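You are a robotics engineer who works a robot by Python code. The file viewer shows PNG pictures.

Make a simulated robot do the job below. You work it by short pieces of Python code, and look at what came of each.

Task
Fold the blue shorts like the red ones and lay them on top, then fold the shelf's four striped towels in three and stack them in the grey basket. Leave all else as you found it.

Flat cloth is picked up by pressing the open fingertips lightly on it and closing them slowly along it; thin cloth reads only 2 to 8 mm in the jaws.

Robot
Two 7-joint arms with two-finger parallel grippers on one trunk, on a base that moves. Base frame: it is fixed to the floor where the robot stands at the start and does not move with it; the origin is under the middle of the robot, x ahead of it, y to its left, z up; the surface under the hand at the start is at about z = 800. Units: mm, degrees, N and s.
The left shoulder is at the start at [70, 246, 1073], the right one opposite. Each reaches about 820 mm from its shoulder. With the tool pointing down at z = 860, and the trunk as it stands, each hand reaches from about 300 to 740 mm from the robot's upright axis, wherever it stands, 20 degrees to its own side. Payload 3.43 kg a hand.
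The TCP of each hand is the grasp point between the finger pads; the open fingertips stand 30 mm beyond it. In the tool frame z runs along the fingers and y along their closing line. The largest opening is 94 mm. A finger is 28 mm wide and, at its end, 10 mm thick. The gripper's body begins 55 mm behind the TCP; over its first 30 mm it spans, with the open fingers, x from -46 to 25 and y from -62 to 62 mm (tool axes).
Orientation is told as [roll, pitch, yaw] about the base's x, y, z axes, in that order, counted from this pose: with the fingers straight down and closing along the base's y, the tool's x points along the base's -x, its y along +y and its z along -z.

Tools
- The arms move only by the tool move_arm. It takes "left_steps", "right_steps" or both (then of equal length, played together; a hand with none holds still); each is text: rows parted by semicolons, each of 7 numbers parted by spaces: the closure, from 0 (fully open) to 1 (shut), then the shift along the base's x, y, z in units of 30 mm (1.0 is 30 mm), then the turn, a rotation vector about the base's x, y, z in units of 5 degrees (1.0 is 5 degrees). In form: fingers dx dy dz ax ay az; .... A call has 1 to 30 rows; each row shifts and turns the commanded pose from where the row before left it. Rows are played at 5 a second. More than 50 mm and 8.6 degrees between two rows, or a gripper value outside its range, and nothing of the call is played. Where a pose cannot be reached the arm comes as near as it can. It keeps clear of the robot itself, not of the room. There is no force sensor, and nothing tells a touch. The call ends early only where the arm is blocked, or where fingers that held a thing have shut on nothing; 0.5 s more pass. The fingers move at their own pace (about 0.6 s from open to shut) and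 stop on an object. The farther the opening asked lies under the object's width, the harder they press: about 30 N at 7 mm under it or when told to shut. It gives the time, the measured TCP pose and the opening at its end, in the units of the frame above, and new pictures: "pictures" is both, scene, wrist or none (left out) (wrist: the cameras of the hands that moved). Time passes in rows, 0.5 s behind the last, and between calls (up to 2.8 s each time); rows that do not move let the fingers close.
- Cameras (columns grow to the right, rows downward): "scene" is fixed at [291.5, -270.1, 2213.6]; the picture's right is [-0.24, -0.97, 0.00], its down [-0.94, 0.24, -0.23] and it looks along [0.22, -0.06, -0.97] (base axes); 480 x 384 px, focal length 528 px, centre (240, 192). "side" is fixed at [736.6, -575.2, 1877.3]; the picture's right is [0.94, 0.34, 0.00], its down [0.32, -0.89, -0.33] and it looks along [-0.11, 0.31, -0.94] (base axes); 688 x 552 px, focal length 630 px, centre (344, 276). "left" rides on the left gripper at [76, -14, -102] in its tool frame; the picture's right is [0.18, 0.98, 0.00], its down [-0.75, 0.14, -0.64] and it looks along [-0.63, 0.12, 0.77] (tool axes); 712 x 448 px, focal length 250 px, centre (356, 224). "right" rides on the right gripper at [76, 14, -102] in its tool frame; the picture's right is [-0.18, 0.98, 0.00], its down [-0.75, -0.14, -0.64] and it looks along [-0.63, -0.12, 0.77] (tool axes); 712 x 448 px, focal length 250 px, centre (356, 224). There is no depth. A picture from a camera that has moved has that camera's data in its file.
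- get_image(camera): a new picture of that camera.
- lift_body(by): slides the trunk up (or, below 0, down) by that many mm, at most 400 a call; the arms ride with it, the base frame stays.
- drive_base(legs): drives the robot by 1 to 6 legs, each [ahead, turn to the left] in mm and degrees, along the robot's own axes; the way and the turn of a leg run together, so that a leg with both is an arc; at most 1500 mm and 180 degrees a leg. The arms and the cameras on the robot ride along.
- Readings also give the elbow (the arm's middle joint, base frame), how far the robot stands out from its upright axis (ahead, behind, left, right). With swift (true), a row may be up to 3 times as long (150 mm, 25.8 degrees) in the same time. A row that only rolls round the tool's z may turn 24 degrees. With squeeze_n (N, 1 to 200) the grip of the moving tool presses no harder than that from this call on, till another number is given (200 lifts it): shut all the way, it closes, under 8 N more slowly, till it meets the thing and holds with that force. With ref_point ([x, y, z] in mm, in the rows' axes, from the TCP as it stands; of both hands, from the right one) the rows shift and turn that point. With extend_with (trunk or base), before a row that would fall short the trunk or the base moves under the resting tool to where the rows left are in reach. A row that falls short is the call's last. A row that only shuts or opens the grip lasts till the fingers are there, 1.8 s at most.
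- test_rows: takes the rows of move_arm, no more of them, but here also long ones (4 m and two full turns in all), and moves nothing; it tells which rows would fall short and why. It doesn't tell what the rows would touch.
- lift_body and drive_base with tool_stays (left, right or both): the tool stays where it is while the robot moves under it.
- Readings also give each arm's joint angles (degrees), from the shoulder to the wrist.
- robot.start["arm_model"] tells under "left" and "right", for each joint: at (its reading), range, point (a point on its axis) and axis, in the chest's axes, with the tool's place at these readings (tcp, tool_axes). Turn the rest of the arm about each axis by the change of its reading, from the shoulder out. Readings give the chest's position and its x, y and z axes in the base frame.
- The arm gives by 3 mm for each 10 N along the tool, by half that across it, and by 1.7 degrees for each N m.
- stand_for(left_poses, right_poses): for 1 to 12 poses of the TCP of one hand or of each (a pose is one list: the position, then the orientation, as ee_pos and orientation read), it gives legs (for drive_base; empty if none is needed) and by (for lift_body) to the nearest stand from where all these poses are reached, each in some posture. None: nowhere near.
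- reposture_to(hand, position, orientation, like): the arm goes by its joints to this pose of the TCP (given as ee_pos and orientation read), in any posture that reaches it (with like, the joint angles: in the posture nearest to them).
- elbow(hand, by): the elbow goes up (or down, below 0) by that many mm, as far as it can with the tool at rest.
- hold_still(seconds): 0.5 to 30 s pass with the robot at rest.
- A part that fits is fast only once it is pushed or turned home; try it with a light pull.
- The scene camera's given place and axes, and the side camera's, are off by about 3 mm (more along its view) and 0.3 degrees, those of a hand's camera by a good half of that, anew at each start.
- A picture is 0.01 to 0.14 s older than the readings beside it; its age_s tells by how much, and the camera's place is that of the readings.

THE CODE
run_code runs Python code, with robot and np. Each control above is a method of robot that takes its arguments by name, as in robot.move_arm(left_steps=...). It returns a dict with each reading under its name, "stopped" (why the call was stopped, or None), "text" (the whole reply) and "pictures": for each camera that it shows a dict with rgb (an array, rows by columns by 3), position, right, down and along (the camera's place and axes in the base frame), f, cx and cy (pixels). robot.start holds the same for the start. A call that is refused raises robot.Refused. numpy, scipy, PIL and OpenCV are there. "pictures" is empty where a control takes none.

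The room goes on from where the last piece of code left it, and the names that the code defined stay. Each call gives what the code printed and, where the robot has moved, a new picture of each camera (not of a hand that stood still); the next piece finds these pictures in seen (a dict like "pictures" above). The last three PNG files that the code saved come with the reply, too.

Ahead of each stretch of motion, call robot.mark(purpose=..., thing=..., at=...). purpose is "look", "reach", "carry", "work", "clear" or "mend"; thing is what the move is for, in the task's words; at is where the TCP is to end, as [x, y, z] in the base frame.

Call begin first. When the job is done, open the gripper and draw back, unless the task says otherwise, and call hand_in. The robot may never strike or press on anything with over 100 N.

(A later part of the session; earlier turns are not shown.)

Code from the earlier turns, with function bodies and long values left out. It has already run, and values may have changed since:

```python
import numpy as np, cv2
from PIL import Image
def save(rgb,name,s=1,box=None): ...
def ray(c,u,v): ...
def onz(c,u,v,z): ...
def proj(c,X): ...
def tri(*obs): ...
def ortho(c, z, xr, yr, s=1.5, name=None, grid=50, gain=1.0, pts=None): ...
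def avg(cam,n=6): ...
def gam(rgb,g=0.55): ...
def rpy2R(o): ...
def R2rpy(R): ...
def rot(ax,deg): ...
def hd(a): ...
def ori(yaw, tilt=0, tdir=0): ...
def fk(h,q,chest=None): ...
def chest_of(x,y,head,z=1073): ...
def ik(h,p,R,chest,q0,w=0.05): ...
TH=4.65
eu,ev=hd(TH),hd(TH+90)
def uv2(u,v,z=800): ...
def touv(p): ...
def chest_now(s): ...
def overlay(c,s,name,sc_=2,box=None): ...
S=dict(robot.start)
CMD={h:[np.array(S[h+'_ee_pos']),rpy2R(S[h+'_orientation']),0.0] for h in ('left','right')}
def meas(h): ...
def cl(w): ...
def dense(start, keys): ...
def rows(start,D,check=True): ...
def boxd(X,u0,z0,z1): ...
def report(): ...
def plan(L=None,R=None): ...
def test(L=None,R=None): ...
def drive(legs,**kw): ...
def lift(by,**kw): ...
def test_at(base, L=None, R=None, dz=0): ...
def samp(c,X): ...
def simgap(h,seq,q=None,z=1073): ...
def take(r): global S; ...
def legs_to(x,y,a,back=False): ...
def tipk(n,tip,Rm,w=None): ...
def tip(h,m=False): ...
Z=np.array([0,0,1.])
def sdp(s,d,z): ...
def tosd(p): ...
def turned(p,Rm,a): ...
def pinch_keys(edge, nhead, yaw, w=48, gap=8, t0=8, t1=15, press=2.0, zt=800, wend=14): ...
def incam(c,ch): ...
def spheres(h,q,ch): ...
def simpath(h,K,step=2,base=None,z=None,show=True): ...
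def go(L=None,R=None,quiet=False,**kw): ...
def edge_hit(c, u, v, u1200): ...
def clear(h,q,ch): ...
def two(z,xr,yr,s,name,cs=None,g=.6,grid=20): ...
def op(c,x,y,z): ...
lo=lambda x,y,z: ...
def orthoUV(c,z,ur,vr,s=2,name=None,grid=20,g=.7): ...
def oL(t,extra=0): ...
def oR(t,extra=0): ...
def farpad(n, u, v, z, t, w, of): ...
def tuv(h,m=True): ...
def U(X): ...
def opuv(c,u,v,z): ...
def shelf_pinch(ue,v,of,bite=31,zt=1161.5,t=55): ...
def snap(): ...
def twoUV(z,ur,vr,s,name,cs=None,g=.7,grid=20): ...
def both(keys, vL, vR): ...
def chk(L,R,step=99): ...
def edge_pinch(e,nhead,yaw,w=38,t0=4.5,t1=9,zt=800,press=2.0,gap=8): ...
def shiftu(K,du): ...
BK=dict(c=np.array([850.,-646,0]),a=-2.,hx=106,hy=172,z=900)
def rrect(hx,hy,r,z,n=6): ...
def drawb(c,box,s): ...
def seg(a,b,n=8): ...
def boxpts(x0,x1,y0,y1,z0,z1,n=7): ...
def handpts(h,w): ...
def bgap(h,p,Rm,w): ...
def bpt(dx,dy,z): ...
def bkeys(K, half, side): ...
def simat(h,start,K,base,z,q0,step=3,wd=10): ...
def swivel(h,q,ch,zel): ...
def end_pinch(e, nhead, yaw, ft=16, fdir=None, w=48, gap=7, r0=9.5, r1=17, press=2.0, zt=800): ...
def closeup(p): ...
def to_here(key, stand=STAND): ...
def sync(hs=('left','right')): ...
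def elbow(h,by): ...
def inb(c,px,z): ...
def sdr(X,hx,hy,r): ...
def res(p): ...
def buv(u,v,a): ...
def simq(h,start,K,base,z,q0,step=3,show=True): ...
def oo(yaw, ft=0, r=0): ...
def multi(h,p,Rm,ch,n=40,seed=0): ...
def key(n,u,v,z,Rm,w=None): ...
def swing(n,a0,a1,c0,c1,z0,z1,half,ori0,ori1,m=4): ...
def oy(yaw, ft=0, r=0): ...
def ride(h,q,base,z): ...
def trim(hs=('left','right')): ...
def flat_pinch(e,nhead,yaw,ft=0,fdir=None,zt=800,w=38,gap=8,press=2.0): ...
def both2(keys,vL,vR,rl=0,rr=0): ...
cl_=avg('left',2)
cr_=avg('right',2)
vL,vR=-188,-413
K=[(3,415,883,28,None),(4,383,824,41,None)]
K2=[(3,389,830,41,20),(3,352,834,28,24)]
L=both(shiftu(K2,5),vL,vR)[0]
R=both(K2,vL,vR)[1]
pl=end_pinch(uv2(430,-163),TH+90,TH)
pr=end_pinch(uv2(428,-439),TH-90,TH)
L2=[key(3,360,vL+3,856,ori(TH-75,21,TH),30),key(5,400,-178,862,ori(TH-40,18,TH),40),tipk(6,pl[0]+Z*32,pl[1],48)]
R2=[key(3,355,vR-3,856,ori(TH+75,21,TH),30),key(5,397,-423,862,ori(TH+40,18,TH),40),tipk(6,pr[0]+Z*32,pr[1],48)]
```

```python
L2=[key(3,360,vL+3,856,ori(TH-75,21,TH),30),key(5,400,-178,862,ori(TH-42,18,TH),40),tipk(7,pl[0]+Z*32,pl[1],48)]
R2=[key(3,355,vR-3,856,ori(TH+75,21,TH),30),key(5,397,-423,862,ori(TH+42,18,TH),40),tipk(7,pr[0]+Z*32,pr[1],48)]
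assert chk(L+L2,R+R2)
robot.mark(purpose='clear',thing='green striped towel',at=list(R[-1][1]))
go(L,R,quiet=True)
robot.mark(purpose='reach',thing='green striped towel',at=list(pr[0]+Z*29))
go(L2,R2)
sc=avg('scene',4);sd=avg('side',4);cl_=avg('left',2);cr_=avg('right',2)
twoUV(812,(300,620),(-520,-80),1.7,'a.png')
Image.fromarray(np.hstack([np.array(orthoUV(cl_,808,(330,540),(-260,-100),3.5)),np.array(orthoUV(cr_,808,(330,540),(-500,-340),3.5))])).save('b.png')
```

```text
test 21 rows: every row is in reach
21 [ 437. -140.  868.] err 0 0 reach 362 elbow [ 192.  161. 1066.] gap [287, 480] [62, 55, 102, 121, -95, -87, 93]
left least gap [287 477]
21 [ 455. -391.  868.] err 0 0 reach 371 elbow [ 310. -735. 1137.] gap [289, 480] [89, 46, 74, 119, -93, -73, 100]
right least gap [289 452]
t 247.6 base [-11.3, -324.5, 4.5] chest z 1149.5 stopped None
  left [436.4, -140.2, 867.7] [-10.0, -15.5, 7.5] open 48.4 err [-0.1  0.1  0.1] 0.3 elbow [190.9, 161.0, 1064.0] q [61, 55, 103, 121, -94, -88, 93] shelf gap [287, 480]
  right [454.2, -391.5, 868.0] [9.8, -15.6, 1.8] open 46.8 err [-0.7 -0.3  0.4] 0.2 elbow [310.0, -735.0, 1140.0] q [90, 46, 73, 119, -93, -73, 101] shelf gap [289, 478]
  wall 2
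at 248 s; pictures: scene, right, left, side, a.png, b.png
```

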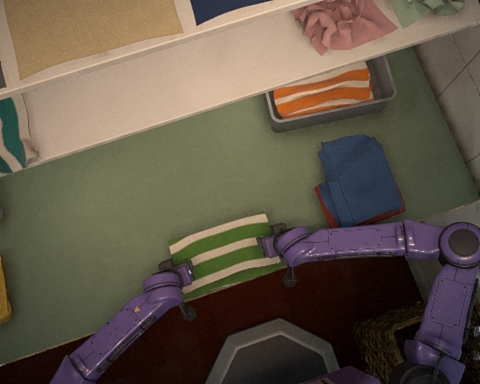

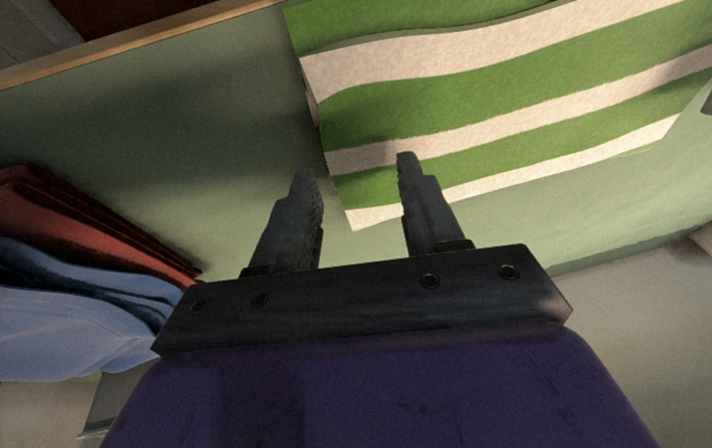

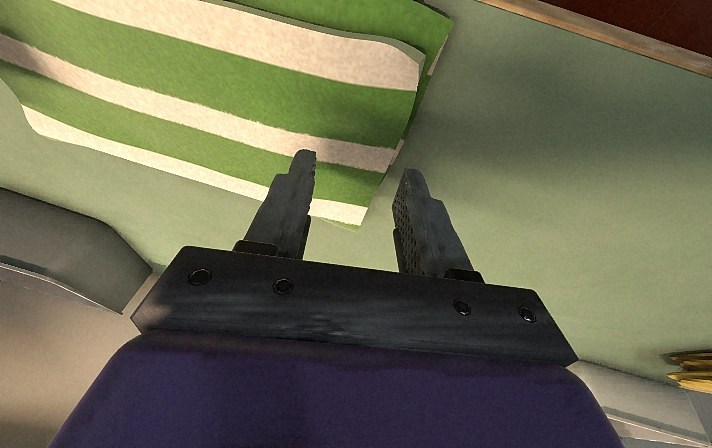

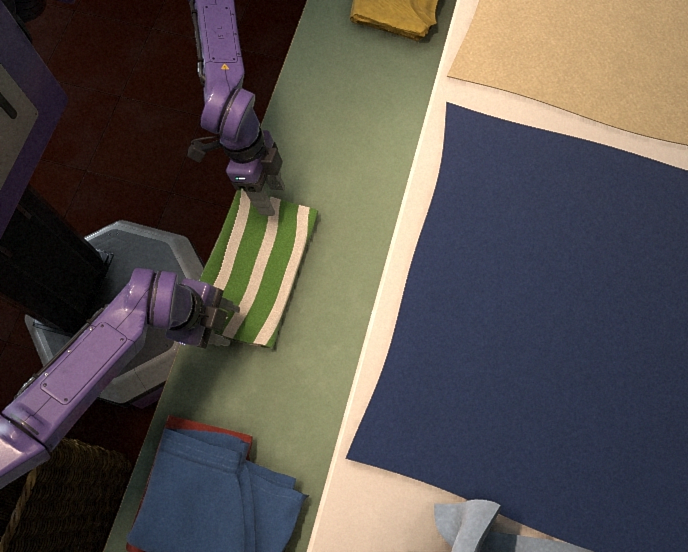

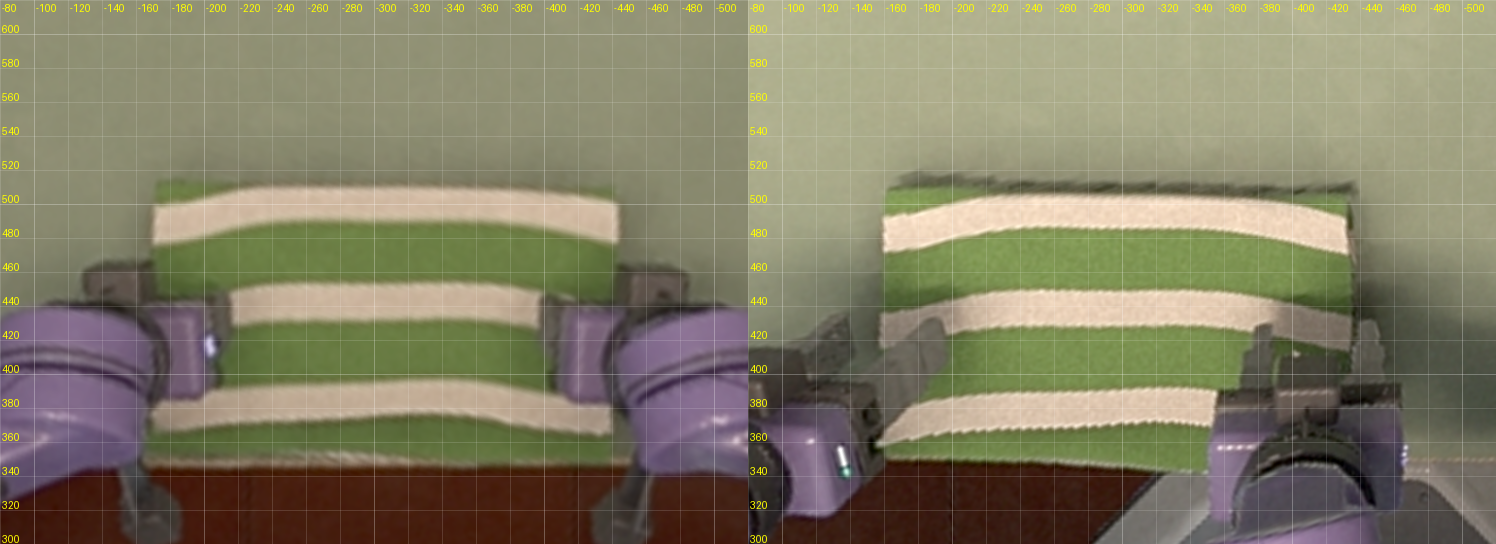

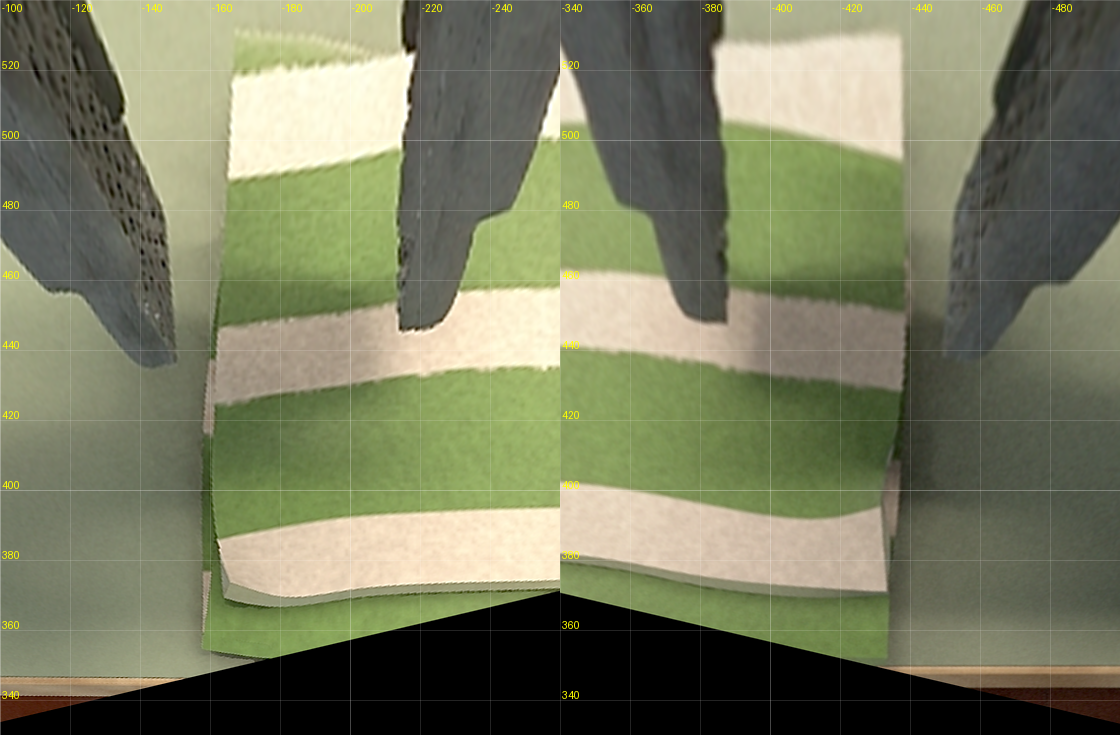

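```python
pl=end_pinch(uv2(431,-160),TH+90,TH);pr=end_pinch(uv2(429,-438),TH-90,TH)
L=[tipk(3,pl[0]+Z*7,pl[1]),tipk(2,pl[0],pl[1])]+closeup(pl)+[tipk(4,pl[2]+Z*45+ev*1,pl[3])]
R=[tipk(3,pr[0]+Z*7,pr[1]),tipk(2,pr[0],pr[1])]+closeup(pr)+[tipk(4,pr[2]+Z*45-ev*1,pr[3])]
assert chk(L,R)
robot.mark(purpose='reach',thing='green striped towel',at=list(R[1][1]))
go(L,R);print(tuv('left'),tuv('right'))
```

```text
test 19 rows: every row is in reach
19 [ 438. -147.  881.] err 0 0 reach 358 elbow [ 179.  170. 1066.] gap [284, 474] [60, 58, 106, 122, -93, -80, 89]
left least gap [284 474]
19 [ 455. -381.  881.] err 0 0 reach 366 elbow [ 301. -746. 1136.] gap [286, 475] [88, 49, 75, 120, -93, -66, 97]
right least gap [286 475]
t 252.5 base [-11.3, -324.5, 4.5] chest z 1149.7 stopped None
  left [437.0, -146.6, 880.9] [-17.7, -15.3, 9.3] open 13.8 err [-1.1 -0.1  0.4] 0.2 elbow [177.0, 170.0, 1065.0] q [59, 58, 107, 122, -93, -80, 89] shelf gap [285, 474]
  right [454.2, -381.2, 881.3] [17.6, -15.4, -0.2] open 12.0 err [-0.9 -0.4  0.8] 0.1 elbow [300.0, -747.0, 1136.0] q [88, 50, 75, 120, -93, -66, 97] shelf gap [287, 475]
  wall 12
[ 431.9 -190.   853.3] [ 430.1 -408.4  853.7]
at 253 s; pictures: scene, right, left, side
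```

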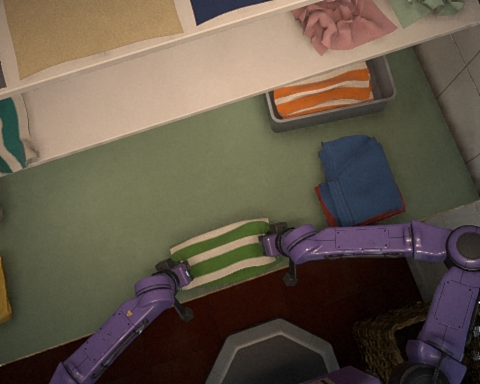

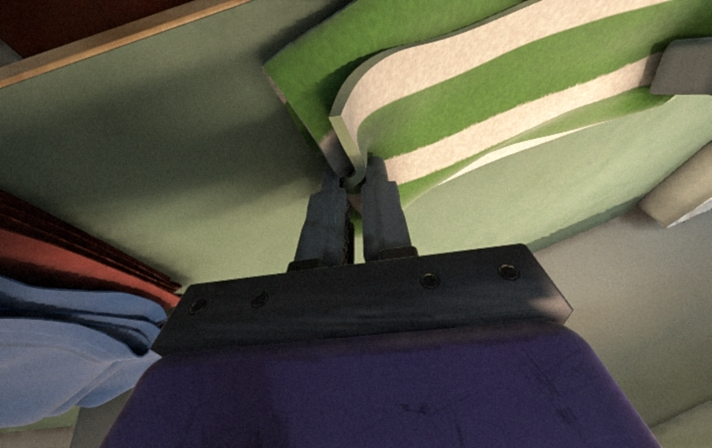

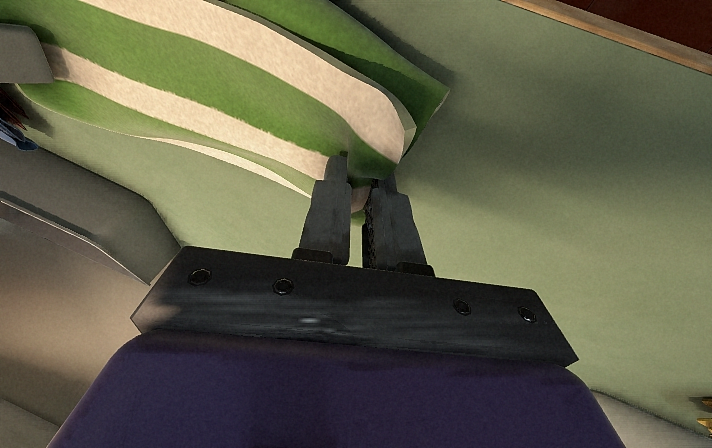

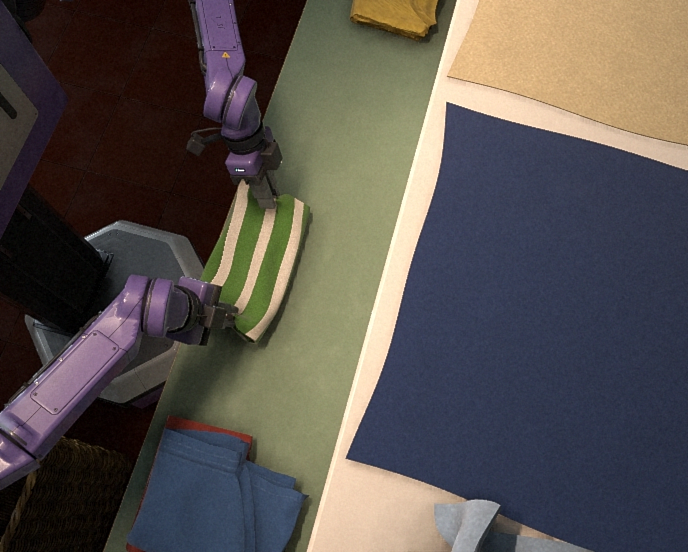

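```python
cl_=avg('left',4);cr_=avg('right',4);sd=avg('side',4)
a=Image.fromarray(gam(cl_['rgb'],.55)).crop((290,60,470,240)).resize((810,810),Image.LANCZOS)
b=Image.fromarray(gam(cr_['rgb'],.55)).crop((250,50,430,230)).resize((810,810),Image.LANCZOS)
Image.fromarray(np.hstack([np.array(a),np.array(b)])).save('a.png')
save(gam(sd['rgb'],.6),'b.png',6,(180,170,330,360))
```

```text
at 253 s; pictures: a.png, b.png
```

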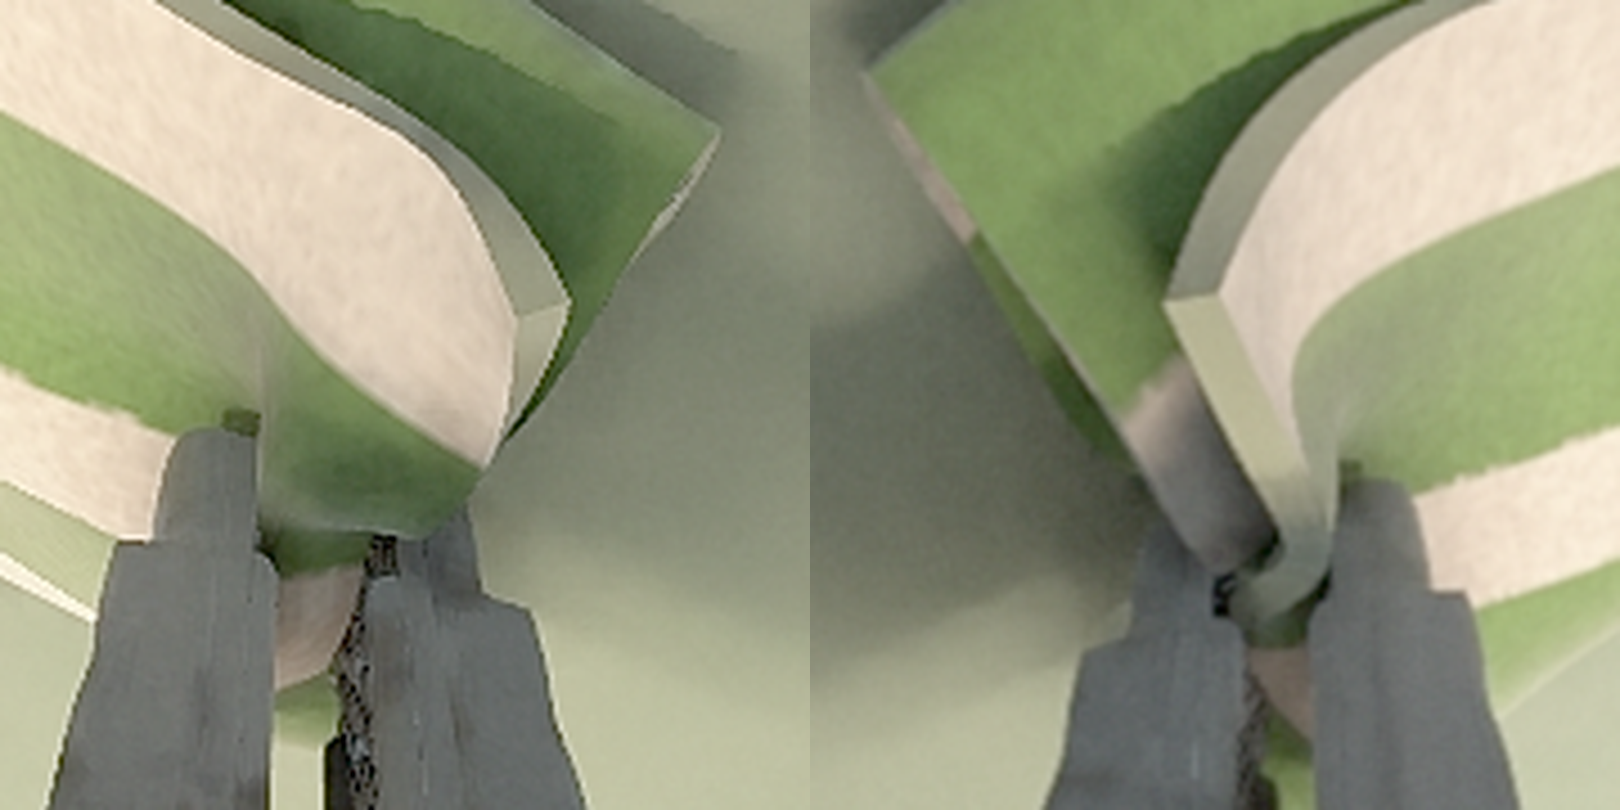

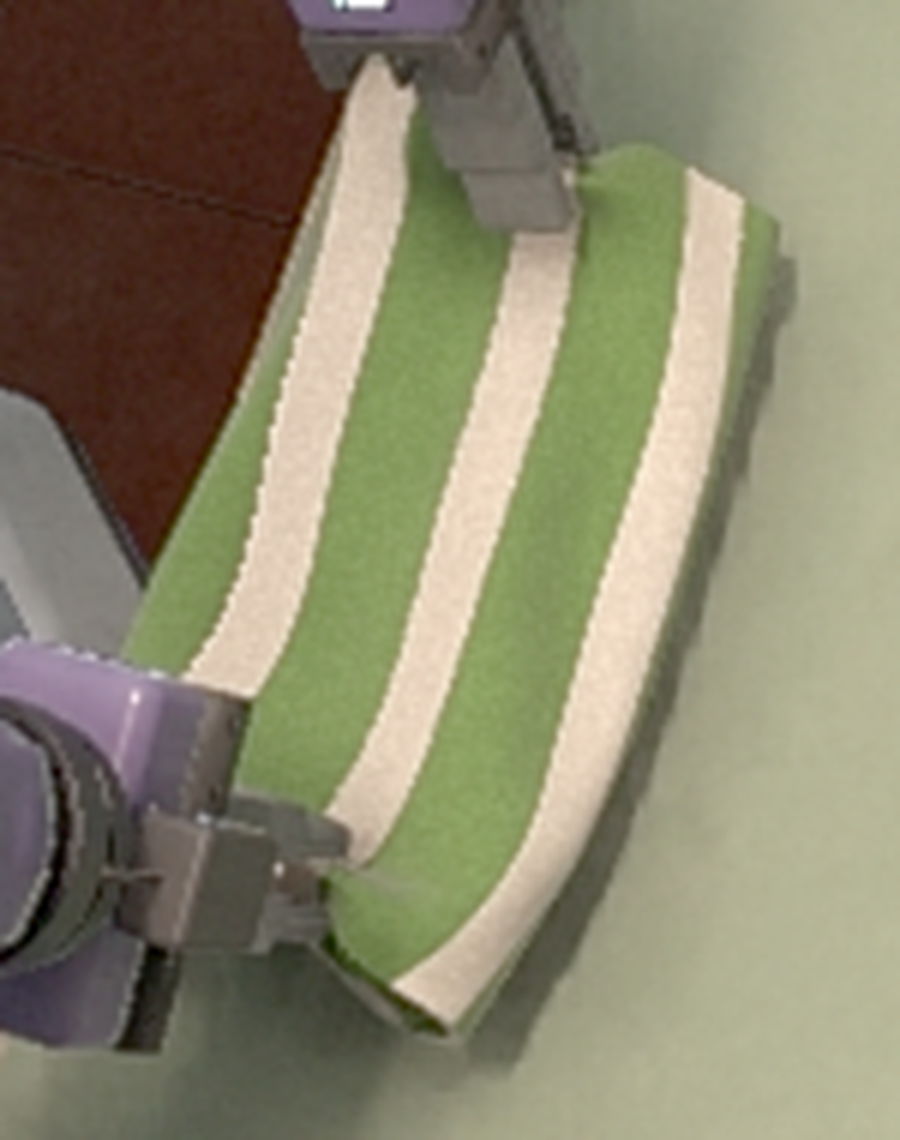

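```python
STAND=(249,-325,-17.5);half=104
def cstart(KC,stand):
    return [to_here(k_,stand) for k_ in bkeys(KC,half,1)],[to_here(k_,stand) for k_ in bkeys(KC,half,-1)]
KC=[(9,-165,980,28,None,0,14)]
L,R=cstart(KC,STAND)
L=[tipk(3,tip('left')+Z*45-ev*3,CMD['left'][1])]+L;R=[tipk(3,tip('right')+Z*45+ev*3,CMD['right'][1])]+R
K1=[(4,-80,975,44,None,0,14),(3,-6,970,55,None,0,14),(3,-3,915,46,None,1,12),(3,0,880,34,None,3,8),(3,0,850,20,None,5,4)]
for h,K,sd_ in (('left',L,1),('right',R,-1)):
    q,s_=simq(h,CMD[h],K,S['robot x, y, heading'],1150,S[h+'_joint angles'],step=4)
    simat(h,ride(h,q,STAND,1150),bkeys(K1,half,sd_),STAND,1150,q,step=2)
```

```text
4 [ 434. -206.  909.] err 0 0 reach 346 elbow [ 207.  147. 1083.] gap [271, 431] [66, 56, 108, 124, -85, -88, 96]
  8 [ 439. -312.  953.] err 0 0 reach 371 elbow [ 289.   53. 1100.] gap [265, 418] [78, 32, 101, 119, -88, -105, 129]
  12 [ 443. -397.  980.] err 0 0 reach 427 elbow [ 322.  -48. 1133.] gap [264, 416] [86, 12, 96, 105, -86, -114, 149]
left least lower, top, -err, -ang, joint margin [264. 416.  -0.  -0.  20.]
  2 [ 720. -539.  978.] err 0 reach 435 elbow [ 658. -223. 1131.] shelf -29 basket 72 [86, 12, 94, 103, -93, -113, 147]
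  4 [ 771. -540.  975.] err 0 reach 452 elbow [ 658. -223. 1128.] shelf -28 basket 61 [85, 12, 91, 99, -105, -110, 145]
  6 [ 826. -541.  972.] err 0 reach 477 elbow [ 657. -225. 1126.] shelf -27 basket 66 [86, 11, 88, 92, -115, -103, 141]
  8 [ 846. -541.  955.] err 0 reach 492 elbow [ 656. -228. 1120.] shelf -23 basket 52 [85, 11, 86, 88, -118, -99, 138]
  10 [ 848. -540.  915.] err 0 reach 504 elbow [ 654. -228. 1108.] shelf -13 basket 31 [82, 11, 85, 84, -117, -93, 132]
  12 [ 850. -538.  891.] err 0 reach 521 elbow [ 652. -232. 1102.] shelf -7 basket 23 [81, 10, 87, 79, -110, -90, 124]
  14 [ 851. -537.  868.] err 0 reach 545 elbow [ 646. -244. 1094.] shelf 2 basket 18 [79, 7, 90, 70, -102, -90, 113]
  16 [ 851. -536.  850.] err 0 reach 571 elbow [ 638. -261. 1088.] shelf 12 basket 15 [77, 3, 93, 60, -93, -91, 104]
left (249, -325, -17.5) 1150 least shelf, basket, -err [-30.  15.  -0.]
  4 [ 435. -416.  909.] err 0 0 reach 355 elbow [ 232. -779. 1160.] gap [269, 429] [94, 52, 79, 122, -83, -71, 95]
  8 [ 472. -515.  953.] err 0 0 reach 366 elbow [ 166. -827. 1161.] gap [229, 385] [96, 68, 83, 120, -74, -71, 66]
  12 [ 503. -596.  980.] err 0 0 reach 400 elbow [ 130. -843. 1159.] gap [194, 356] [96, 76, 86, 112, -65, -71, 42]
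right least lower, top, -err, -ang, joint margin [194. 356.  -0.  -0.  21.]
  2 [ 718. -747.  978.] err 0 reach 409 elbow [ 195. -890. 1156.] shelf 79 basket 72 [94, 73, 86, 110, -73, -61, 41]
  4 [ 769. -748.  975.] err 0 reach 426 elbow [ 219. -888. 1149.] shelf 61 basket 61 [91, 69, 86, 106, -85, -48, 41]
  6 [ 824. -748.  972.] err 0 reach 458 elbow [ 256. -882. 1141.] shelf 45 basket 66 [87, 61, 86, 97, -95, -37, 43]
  8 [ 844. -749.  955.] err 0 reach 476 elbow [ 276. -877. 1134.] shelf 57 basket 52 [85, 57, 86, 92, -97, -35, 42]
  10 [ 846. -750.  915.] err 0 reach 495 elbow [ 294. -871. 1127.] shelf 59 basket 31 [84, 53, 85, 87, -91, -38, 37]
  12 [ 848. -751.  891.] err 0 reach 517 elbow [ 318. -861. 1126.] shelf 46 basket 23 [84, 48, 84, 80, -83, -47, 33]
  14 [ 849. -753.  868.] err 0 reach 544 elbow [ 348. -844. 1125.] shelf 36 basket 18 [85, 41, 83, 71, -76, -58, 30]
  16 [ 848. -754.  850.] err 0 reach 571 elbow [ 379. -821. 1122.] shelf 38 basket 15 [85, 34, 82, 60, -69, -68, 28]
right (249, -325, -17.5) 1150 least shelf, basket, -err [36. 15. -0.]
at 253 s; pictures: none, as the robot has not moved
```

```python
assert chk(L,R)
robot.mark(purpose='carry',thing='green striped towel',at=list(bpt(-6,-108,878)))
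go(L,R,quiet=True)
elbow('left',1008-S['left_elbow'][2])
qL=S['left_joint angles'];qR=S['right_joint angles']
for h,sd_ in (('left',1),('right',-1)):
    q=S[h+'_joint angles'];print(clear(h,q,chest_of(*STAND,1150)))
    simat(h,ride(h,q,STAND,1150),bkeys(K1,half,sd_),STAND,1150,q,step=0)
```

```text
test 12 rows: every row is in reach
12 [ 458. -359. 1006.] err 0 0 reach 429 elbow [ 324.  -21. 1133.] gap [264, 416] [86, 11, 96, 105, -86, -114, 149]
left least gap [264 416]
12 [ 539. -564. 1006.] err 0 0 reach 402 elbow [ 196. -827. 1159.] gap [194, 356] [96, 76, 86, 112, -65, -71, 41]
right least gap [194 356]
t 256.9 base [-11.3, -324.5, 4.5] chest z 1148.9 stopped None
  left [457.6, -359.3, 1006.7] [-15.6, -27.1, 28.6] open 13.8 err [-0.7 -0.7  1. ] 0.2 elbow [295.0, -64.0, 1013.0] q [60, 3, 118, 105, -93, -143, 149] shelf gap [265, 415]
  right [537.7, -565.4, 1006.1] [15.7, -26.9, 13.7] open 11.7 err [-1.2 -1.2  0.4] 0.5 elbow [195.0, -828.0, 1159.0] q [98, 76, 85, 112, -64, -72, 42] shelf gap [195, 356]
[77, 289]
left (249, -325, -17.5) 1150 least shelf, basket, -err [34. 15. -0.]
[94, 301]
right (249, -325, -17.5) 1150 least shelf, basket, -err [36. 15. -0.]
at 257 s; pictures: scene, right, left, side
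```

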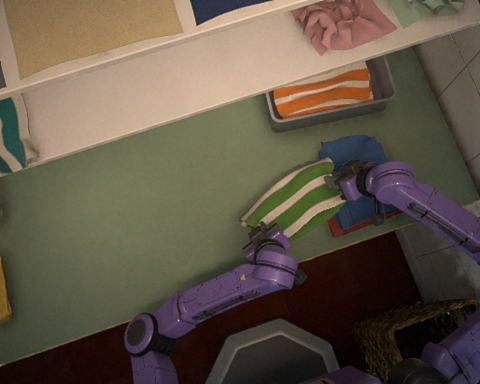

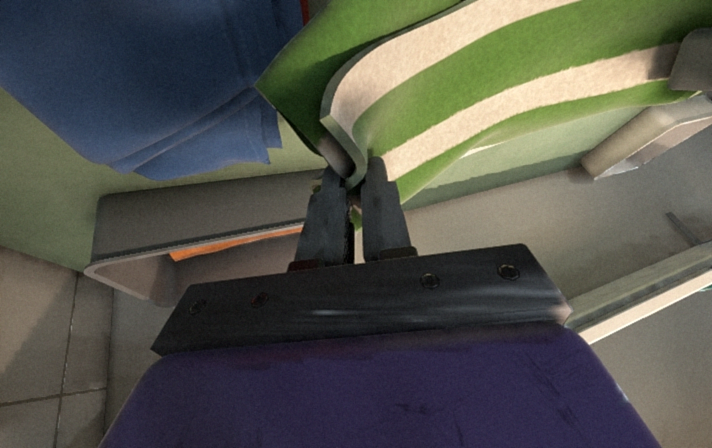

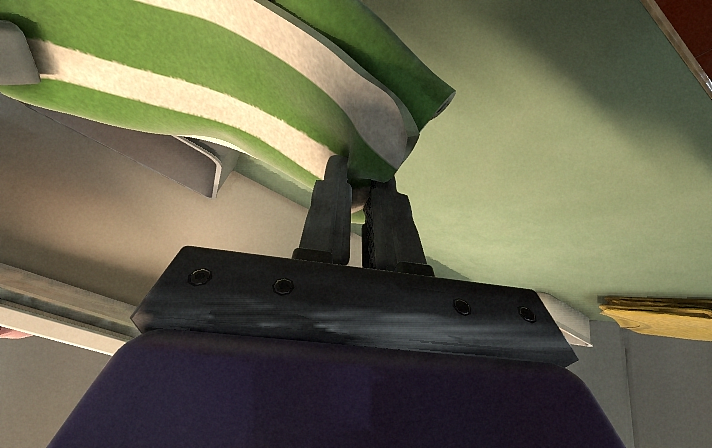

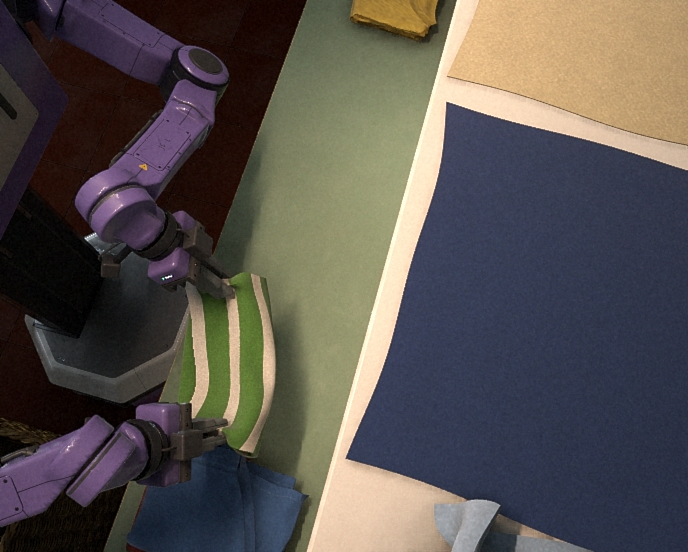

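```python
drive([[150,0],[112,-22]])
for h in ('left','right'): print(h,((tip(h)-BK['c'])@rot(Z,BK['a'])).round(1))
K1=[(3,-80,975,44,None,0,14),(3,-6,970,55,None,0,14),(3,-3,918,46,None,1,12),(3,0,880,34,None,3,8),(3,0,848,20,None,5,5)]
for h,sd_ in (('left',1),('right',-1)):
    simat(h,CMD[h],bkeys(K1,half,sd_),S['robot x, y, heading'],S['chest position'][2],S[h+'_joint angles'],step=3)
t=test(bkeys(K1,half,1),bkeys(K1,half,-1))
```

```text
t 259.9 base [246.7, -325.7, -17.6] chest z 1148.8 stopped None
  left [669.7, -534.9, 1006.1] [-15.5, -27.1, 6.5] open 13.8 err [0. 0. 0.] 0.0 elbow [630.0, -199.0, 1014.0] q [60, 3, 118, 105, -93, -143, 149] shelf gap [80, 292]
  right [666.9, -756.0, 1006.0] [15.7, -27.1, -8.3] open 11.7 err [0. 0. 0.] 0.0 elbow [250.0, -870.0, 1159.0] q [98, 76, 85, 112, -65, -71, 42] shelf gap [97, 304]
  wall 7
left [-167.   101.7  980.4]
right [-167.4 -106.8  980.3]
  3 [ 771. -540.  975.] err 0 reach 452 elbow [ 627. -232. 1029.] shelf 47 basket 65 [63, 8, 111, 99, -118, -124, 135]
  6 [ 845. -541.  970.] err 0 reach 487 elbow [ 636. -228. 1047.] shelf 40 basket 74 [68, 9, 105, 89, -133, -108, 129]
  9 [ 848. -540.  918.] err 0 reach 503 elbow [ 633. -226. 1038.] shelf 41 basket 49 [66, 10, 105, 84, -129, -102, 123]
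  12 [ 851. -538.  880.] err 0 reach 532 elbow [ 629. -238. 1037.] shelf 34 basket 30 [66, 7, 107, 75, -119, -100, 113]
  15 [ 851. -536.  848.] err 0 reach 569 elbow [ 620. -262. 1041.] shelf 40 basket 16 [66, 2, 112, 61, -107, -100, 102]
left [246.7, -325.7, -17.6] 1148.8 least shelf, basket, -err [34. 16. -0.]
  3 [ 769. -748.  975.] err 0 reach 428 elbow [ 219. -889. 1150.] shelf 61 basket 65 [92, 68, 85, 105, -84, -48, 41]
  6 [ 843. -749.  970.] err 0 reach 470 elbow [ 268. -879. 1136.] shelf 48 basket 74 [86, 58, 86, 94, -101, -32, 46]
  9 [ 846. -750.  918.] err 0 reach 497 elbow [ 293. -871. 1129.] shelf 56 basket 49 [85, 53, 84, 86, -90, -38, 36]
  12 [ 848. -752.  880.] err 0 reach 531 elbow [ 331. -853. 1126.] shelf 41 basket 30 [85, 44, 83, 75, -79, -51, 31]
  15 [ 848. -754.  848.] err 0 reach 575 elbow [ 379. -819. 1120.] shelf 40 basket 16 [85, 33, 82, 58, -67, -68, 27]
right [246.7, -325.7, -17.6] 1148.8 least shelf, basket, -err [37. 16. -0.]
test 15 rows: every row is in reach
at 260 s; pictures: scene, right, left, side
```

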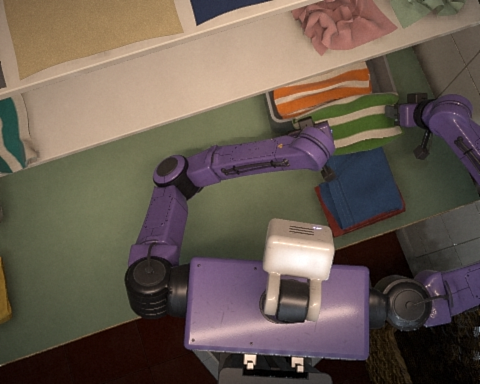

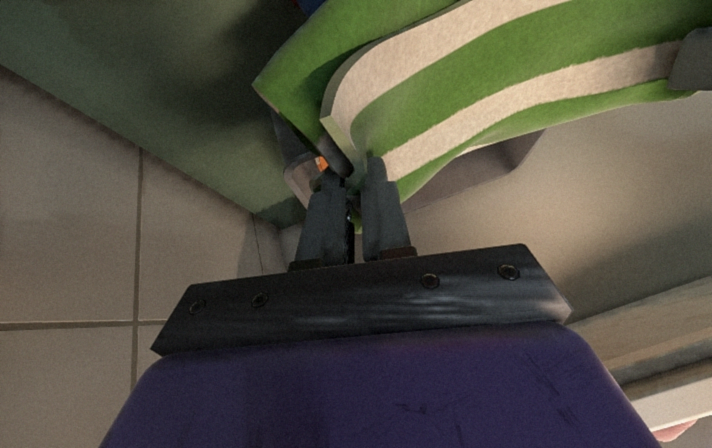

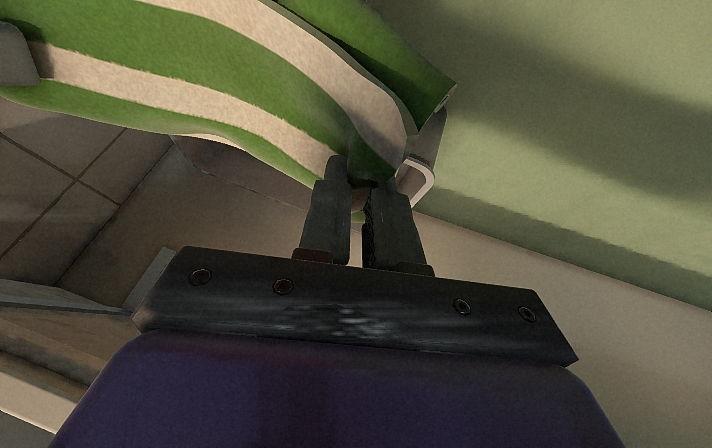

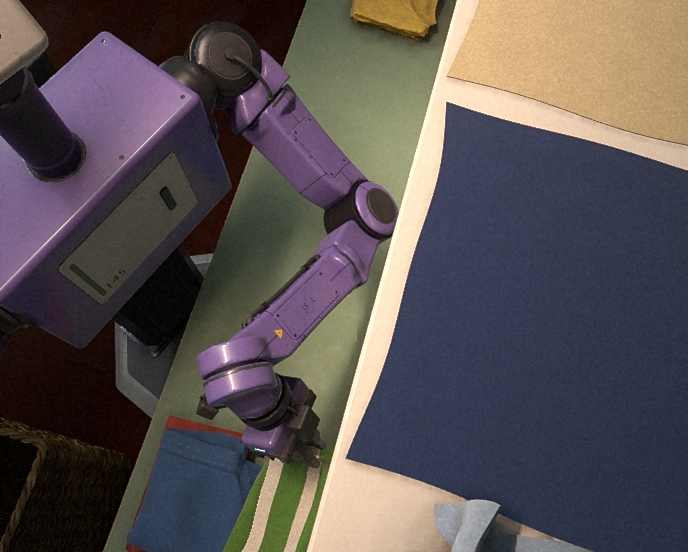

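```python
go(bkeys(K1,half,1),bkeys(K1,half,-1))
cl_=avg('left',3);cr_=avg('right',3)
save(gam(cl_['rgb'],.6),'a.png',2,(0,0,712,300));save(gam(cr_['rgb'],.6),'b.png',2,(0,0,712,300))
```

```text
t 263.5 base [246.6, -325.6, -17.6] chest z 1149.4 stopped None
  left [840.0, -532.5, 876.3] [-5.3, -20.2, 1.1] open 13.8 err [-0.5  0.7  0.2] 0.3 elbow [639.0, -209.0, 1040.0] q [66, 2, 112, 61, -108, -100, 102] shelf gap [40, 378]
  right [838.1, -755.0, 876.5] [5.2, -20.0, -2.4] open 11.4 err [-0.1  1.1  0.4] 0.1 elbow [445.0, -784.0, 1126.0] q [86, 33, 79, 58, -66, -67, 27] shelf gap [39, 368]
  wall 11
at 264 s; pictures: scene, right, left, side, a.png, b.png
```

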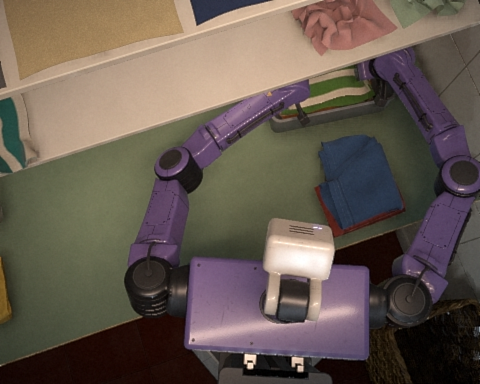

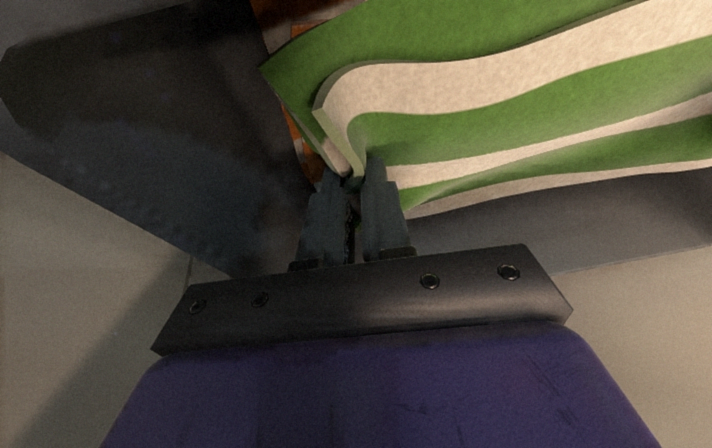

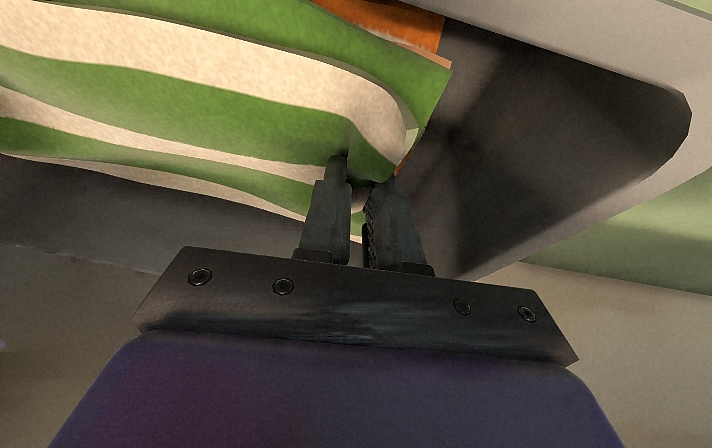

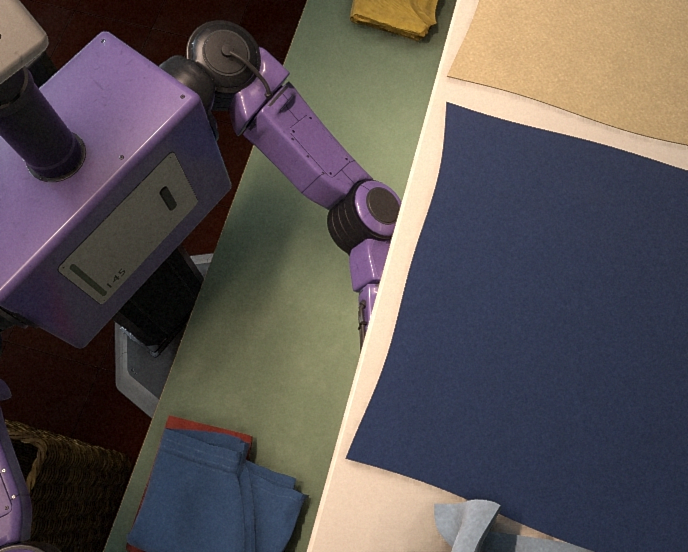

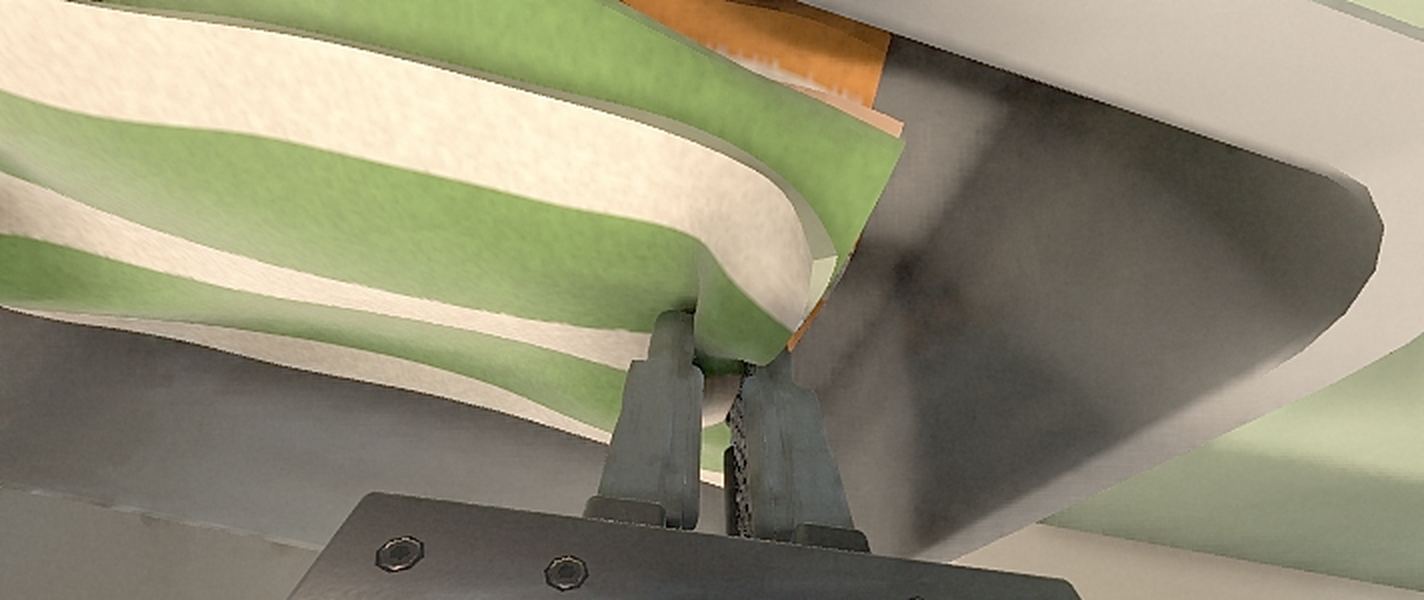

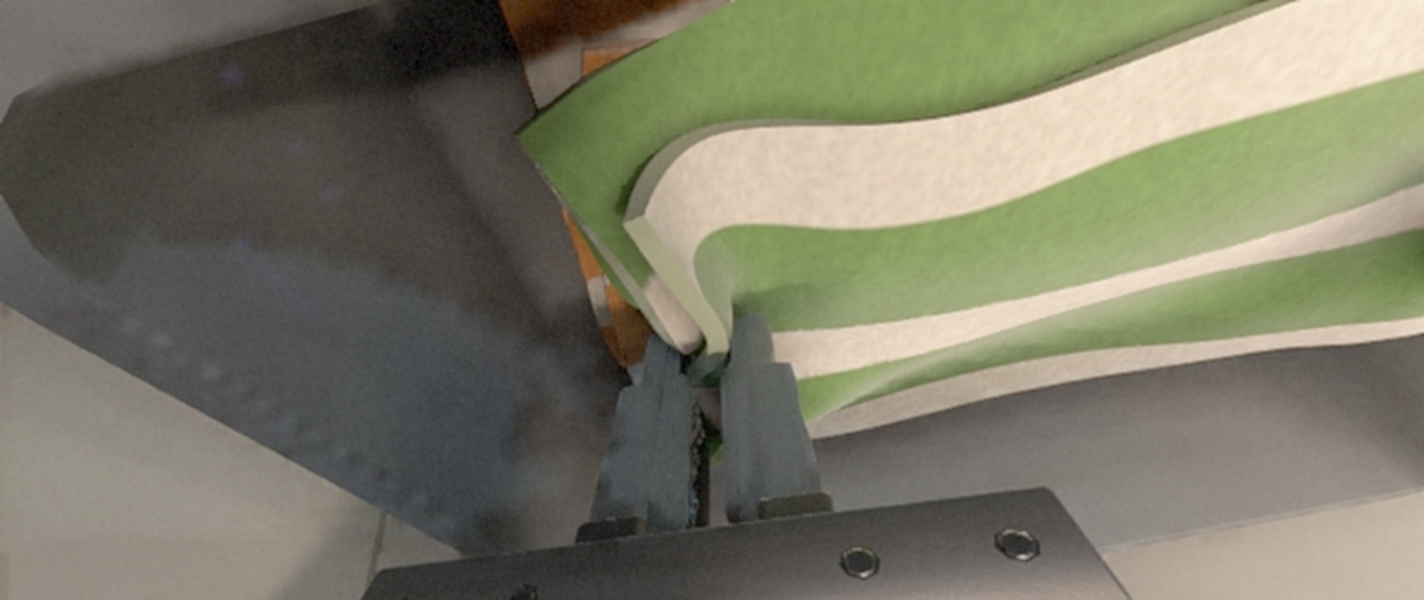

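```python
robot.mark(purpose='clear',thing='green striped towel',at=list(bpt(-110,-112,985)))
K4=[(3,0,848,19,44,7,3),(3,0,882,32,46,6,5),(3,-3,920,46,46,5,8)]
for h,sd_ in (('left',1),('right',-1)):
    simat(h,CMD[h],bkeys(K4,half,sd_),S['robot x, y, heading'],S['chest position'][2],S[h+'_joint angles'],step=0,wd=25)
go(bkeys(K4,half,1),bkeys(K4,half,-1))
cl_=avg('left',3);cr_=avg('right',3)
save(gam(cl_['rgb'],.7),'a.png',2,(0,0,712,240));save(gam(cr_['rgb'],.7),'b.png',2,(0,0,712,240))
```

```text
left [246.6, -325.6, -17.6] 1149.4 least shelf, basket, -err [26. 15. -0.]
right [246.6, -325.6, -17.6] 1149.4 least shelf, basket, -err [31. 15. -0.]
t 266.0 base [246.5, -325.6, -17.6] chest z 1147.8 stopped None
  left [825.4, -532.4, 941.8] [-11.6, -45.3, 7.9] open 46.8 err [-0.8  0.2  1.2] 0.2 elbow [649.0, -181.0, 1040.0] q [67, 8, 105, 83, -126, -106, 122] shelf gap [37, 361]
  right [822.7, -756.2, 941.8] [11.3, -45.2, -8.8] open 44.5 err [-1.1  0.2  1.2] 0.3 elbow [364.0, -842.0, 1139.0] q [89, 53, 80, 88, -94, -39, 40] shelf gap [52, 363]
  wall 8
at 266 s; pictures: scene, right, left, side, a.png, b.png
```

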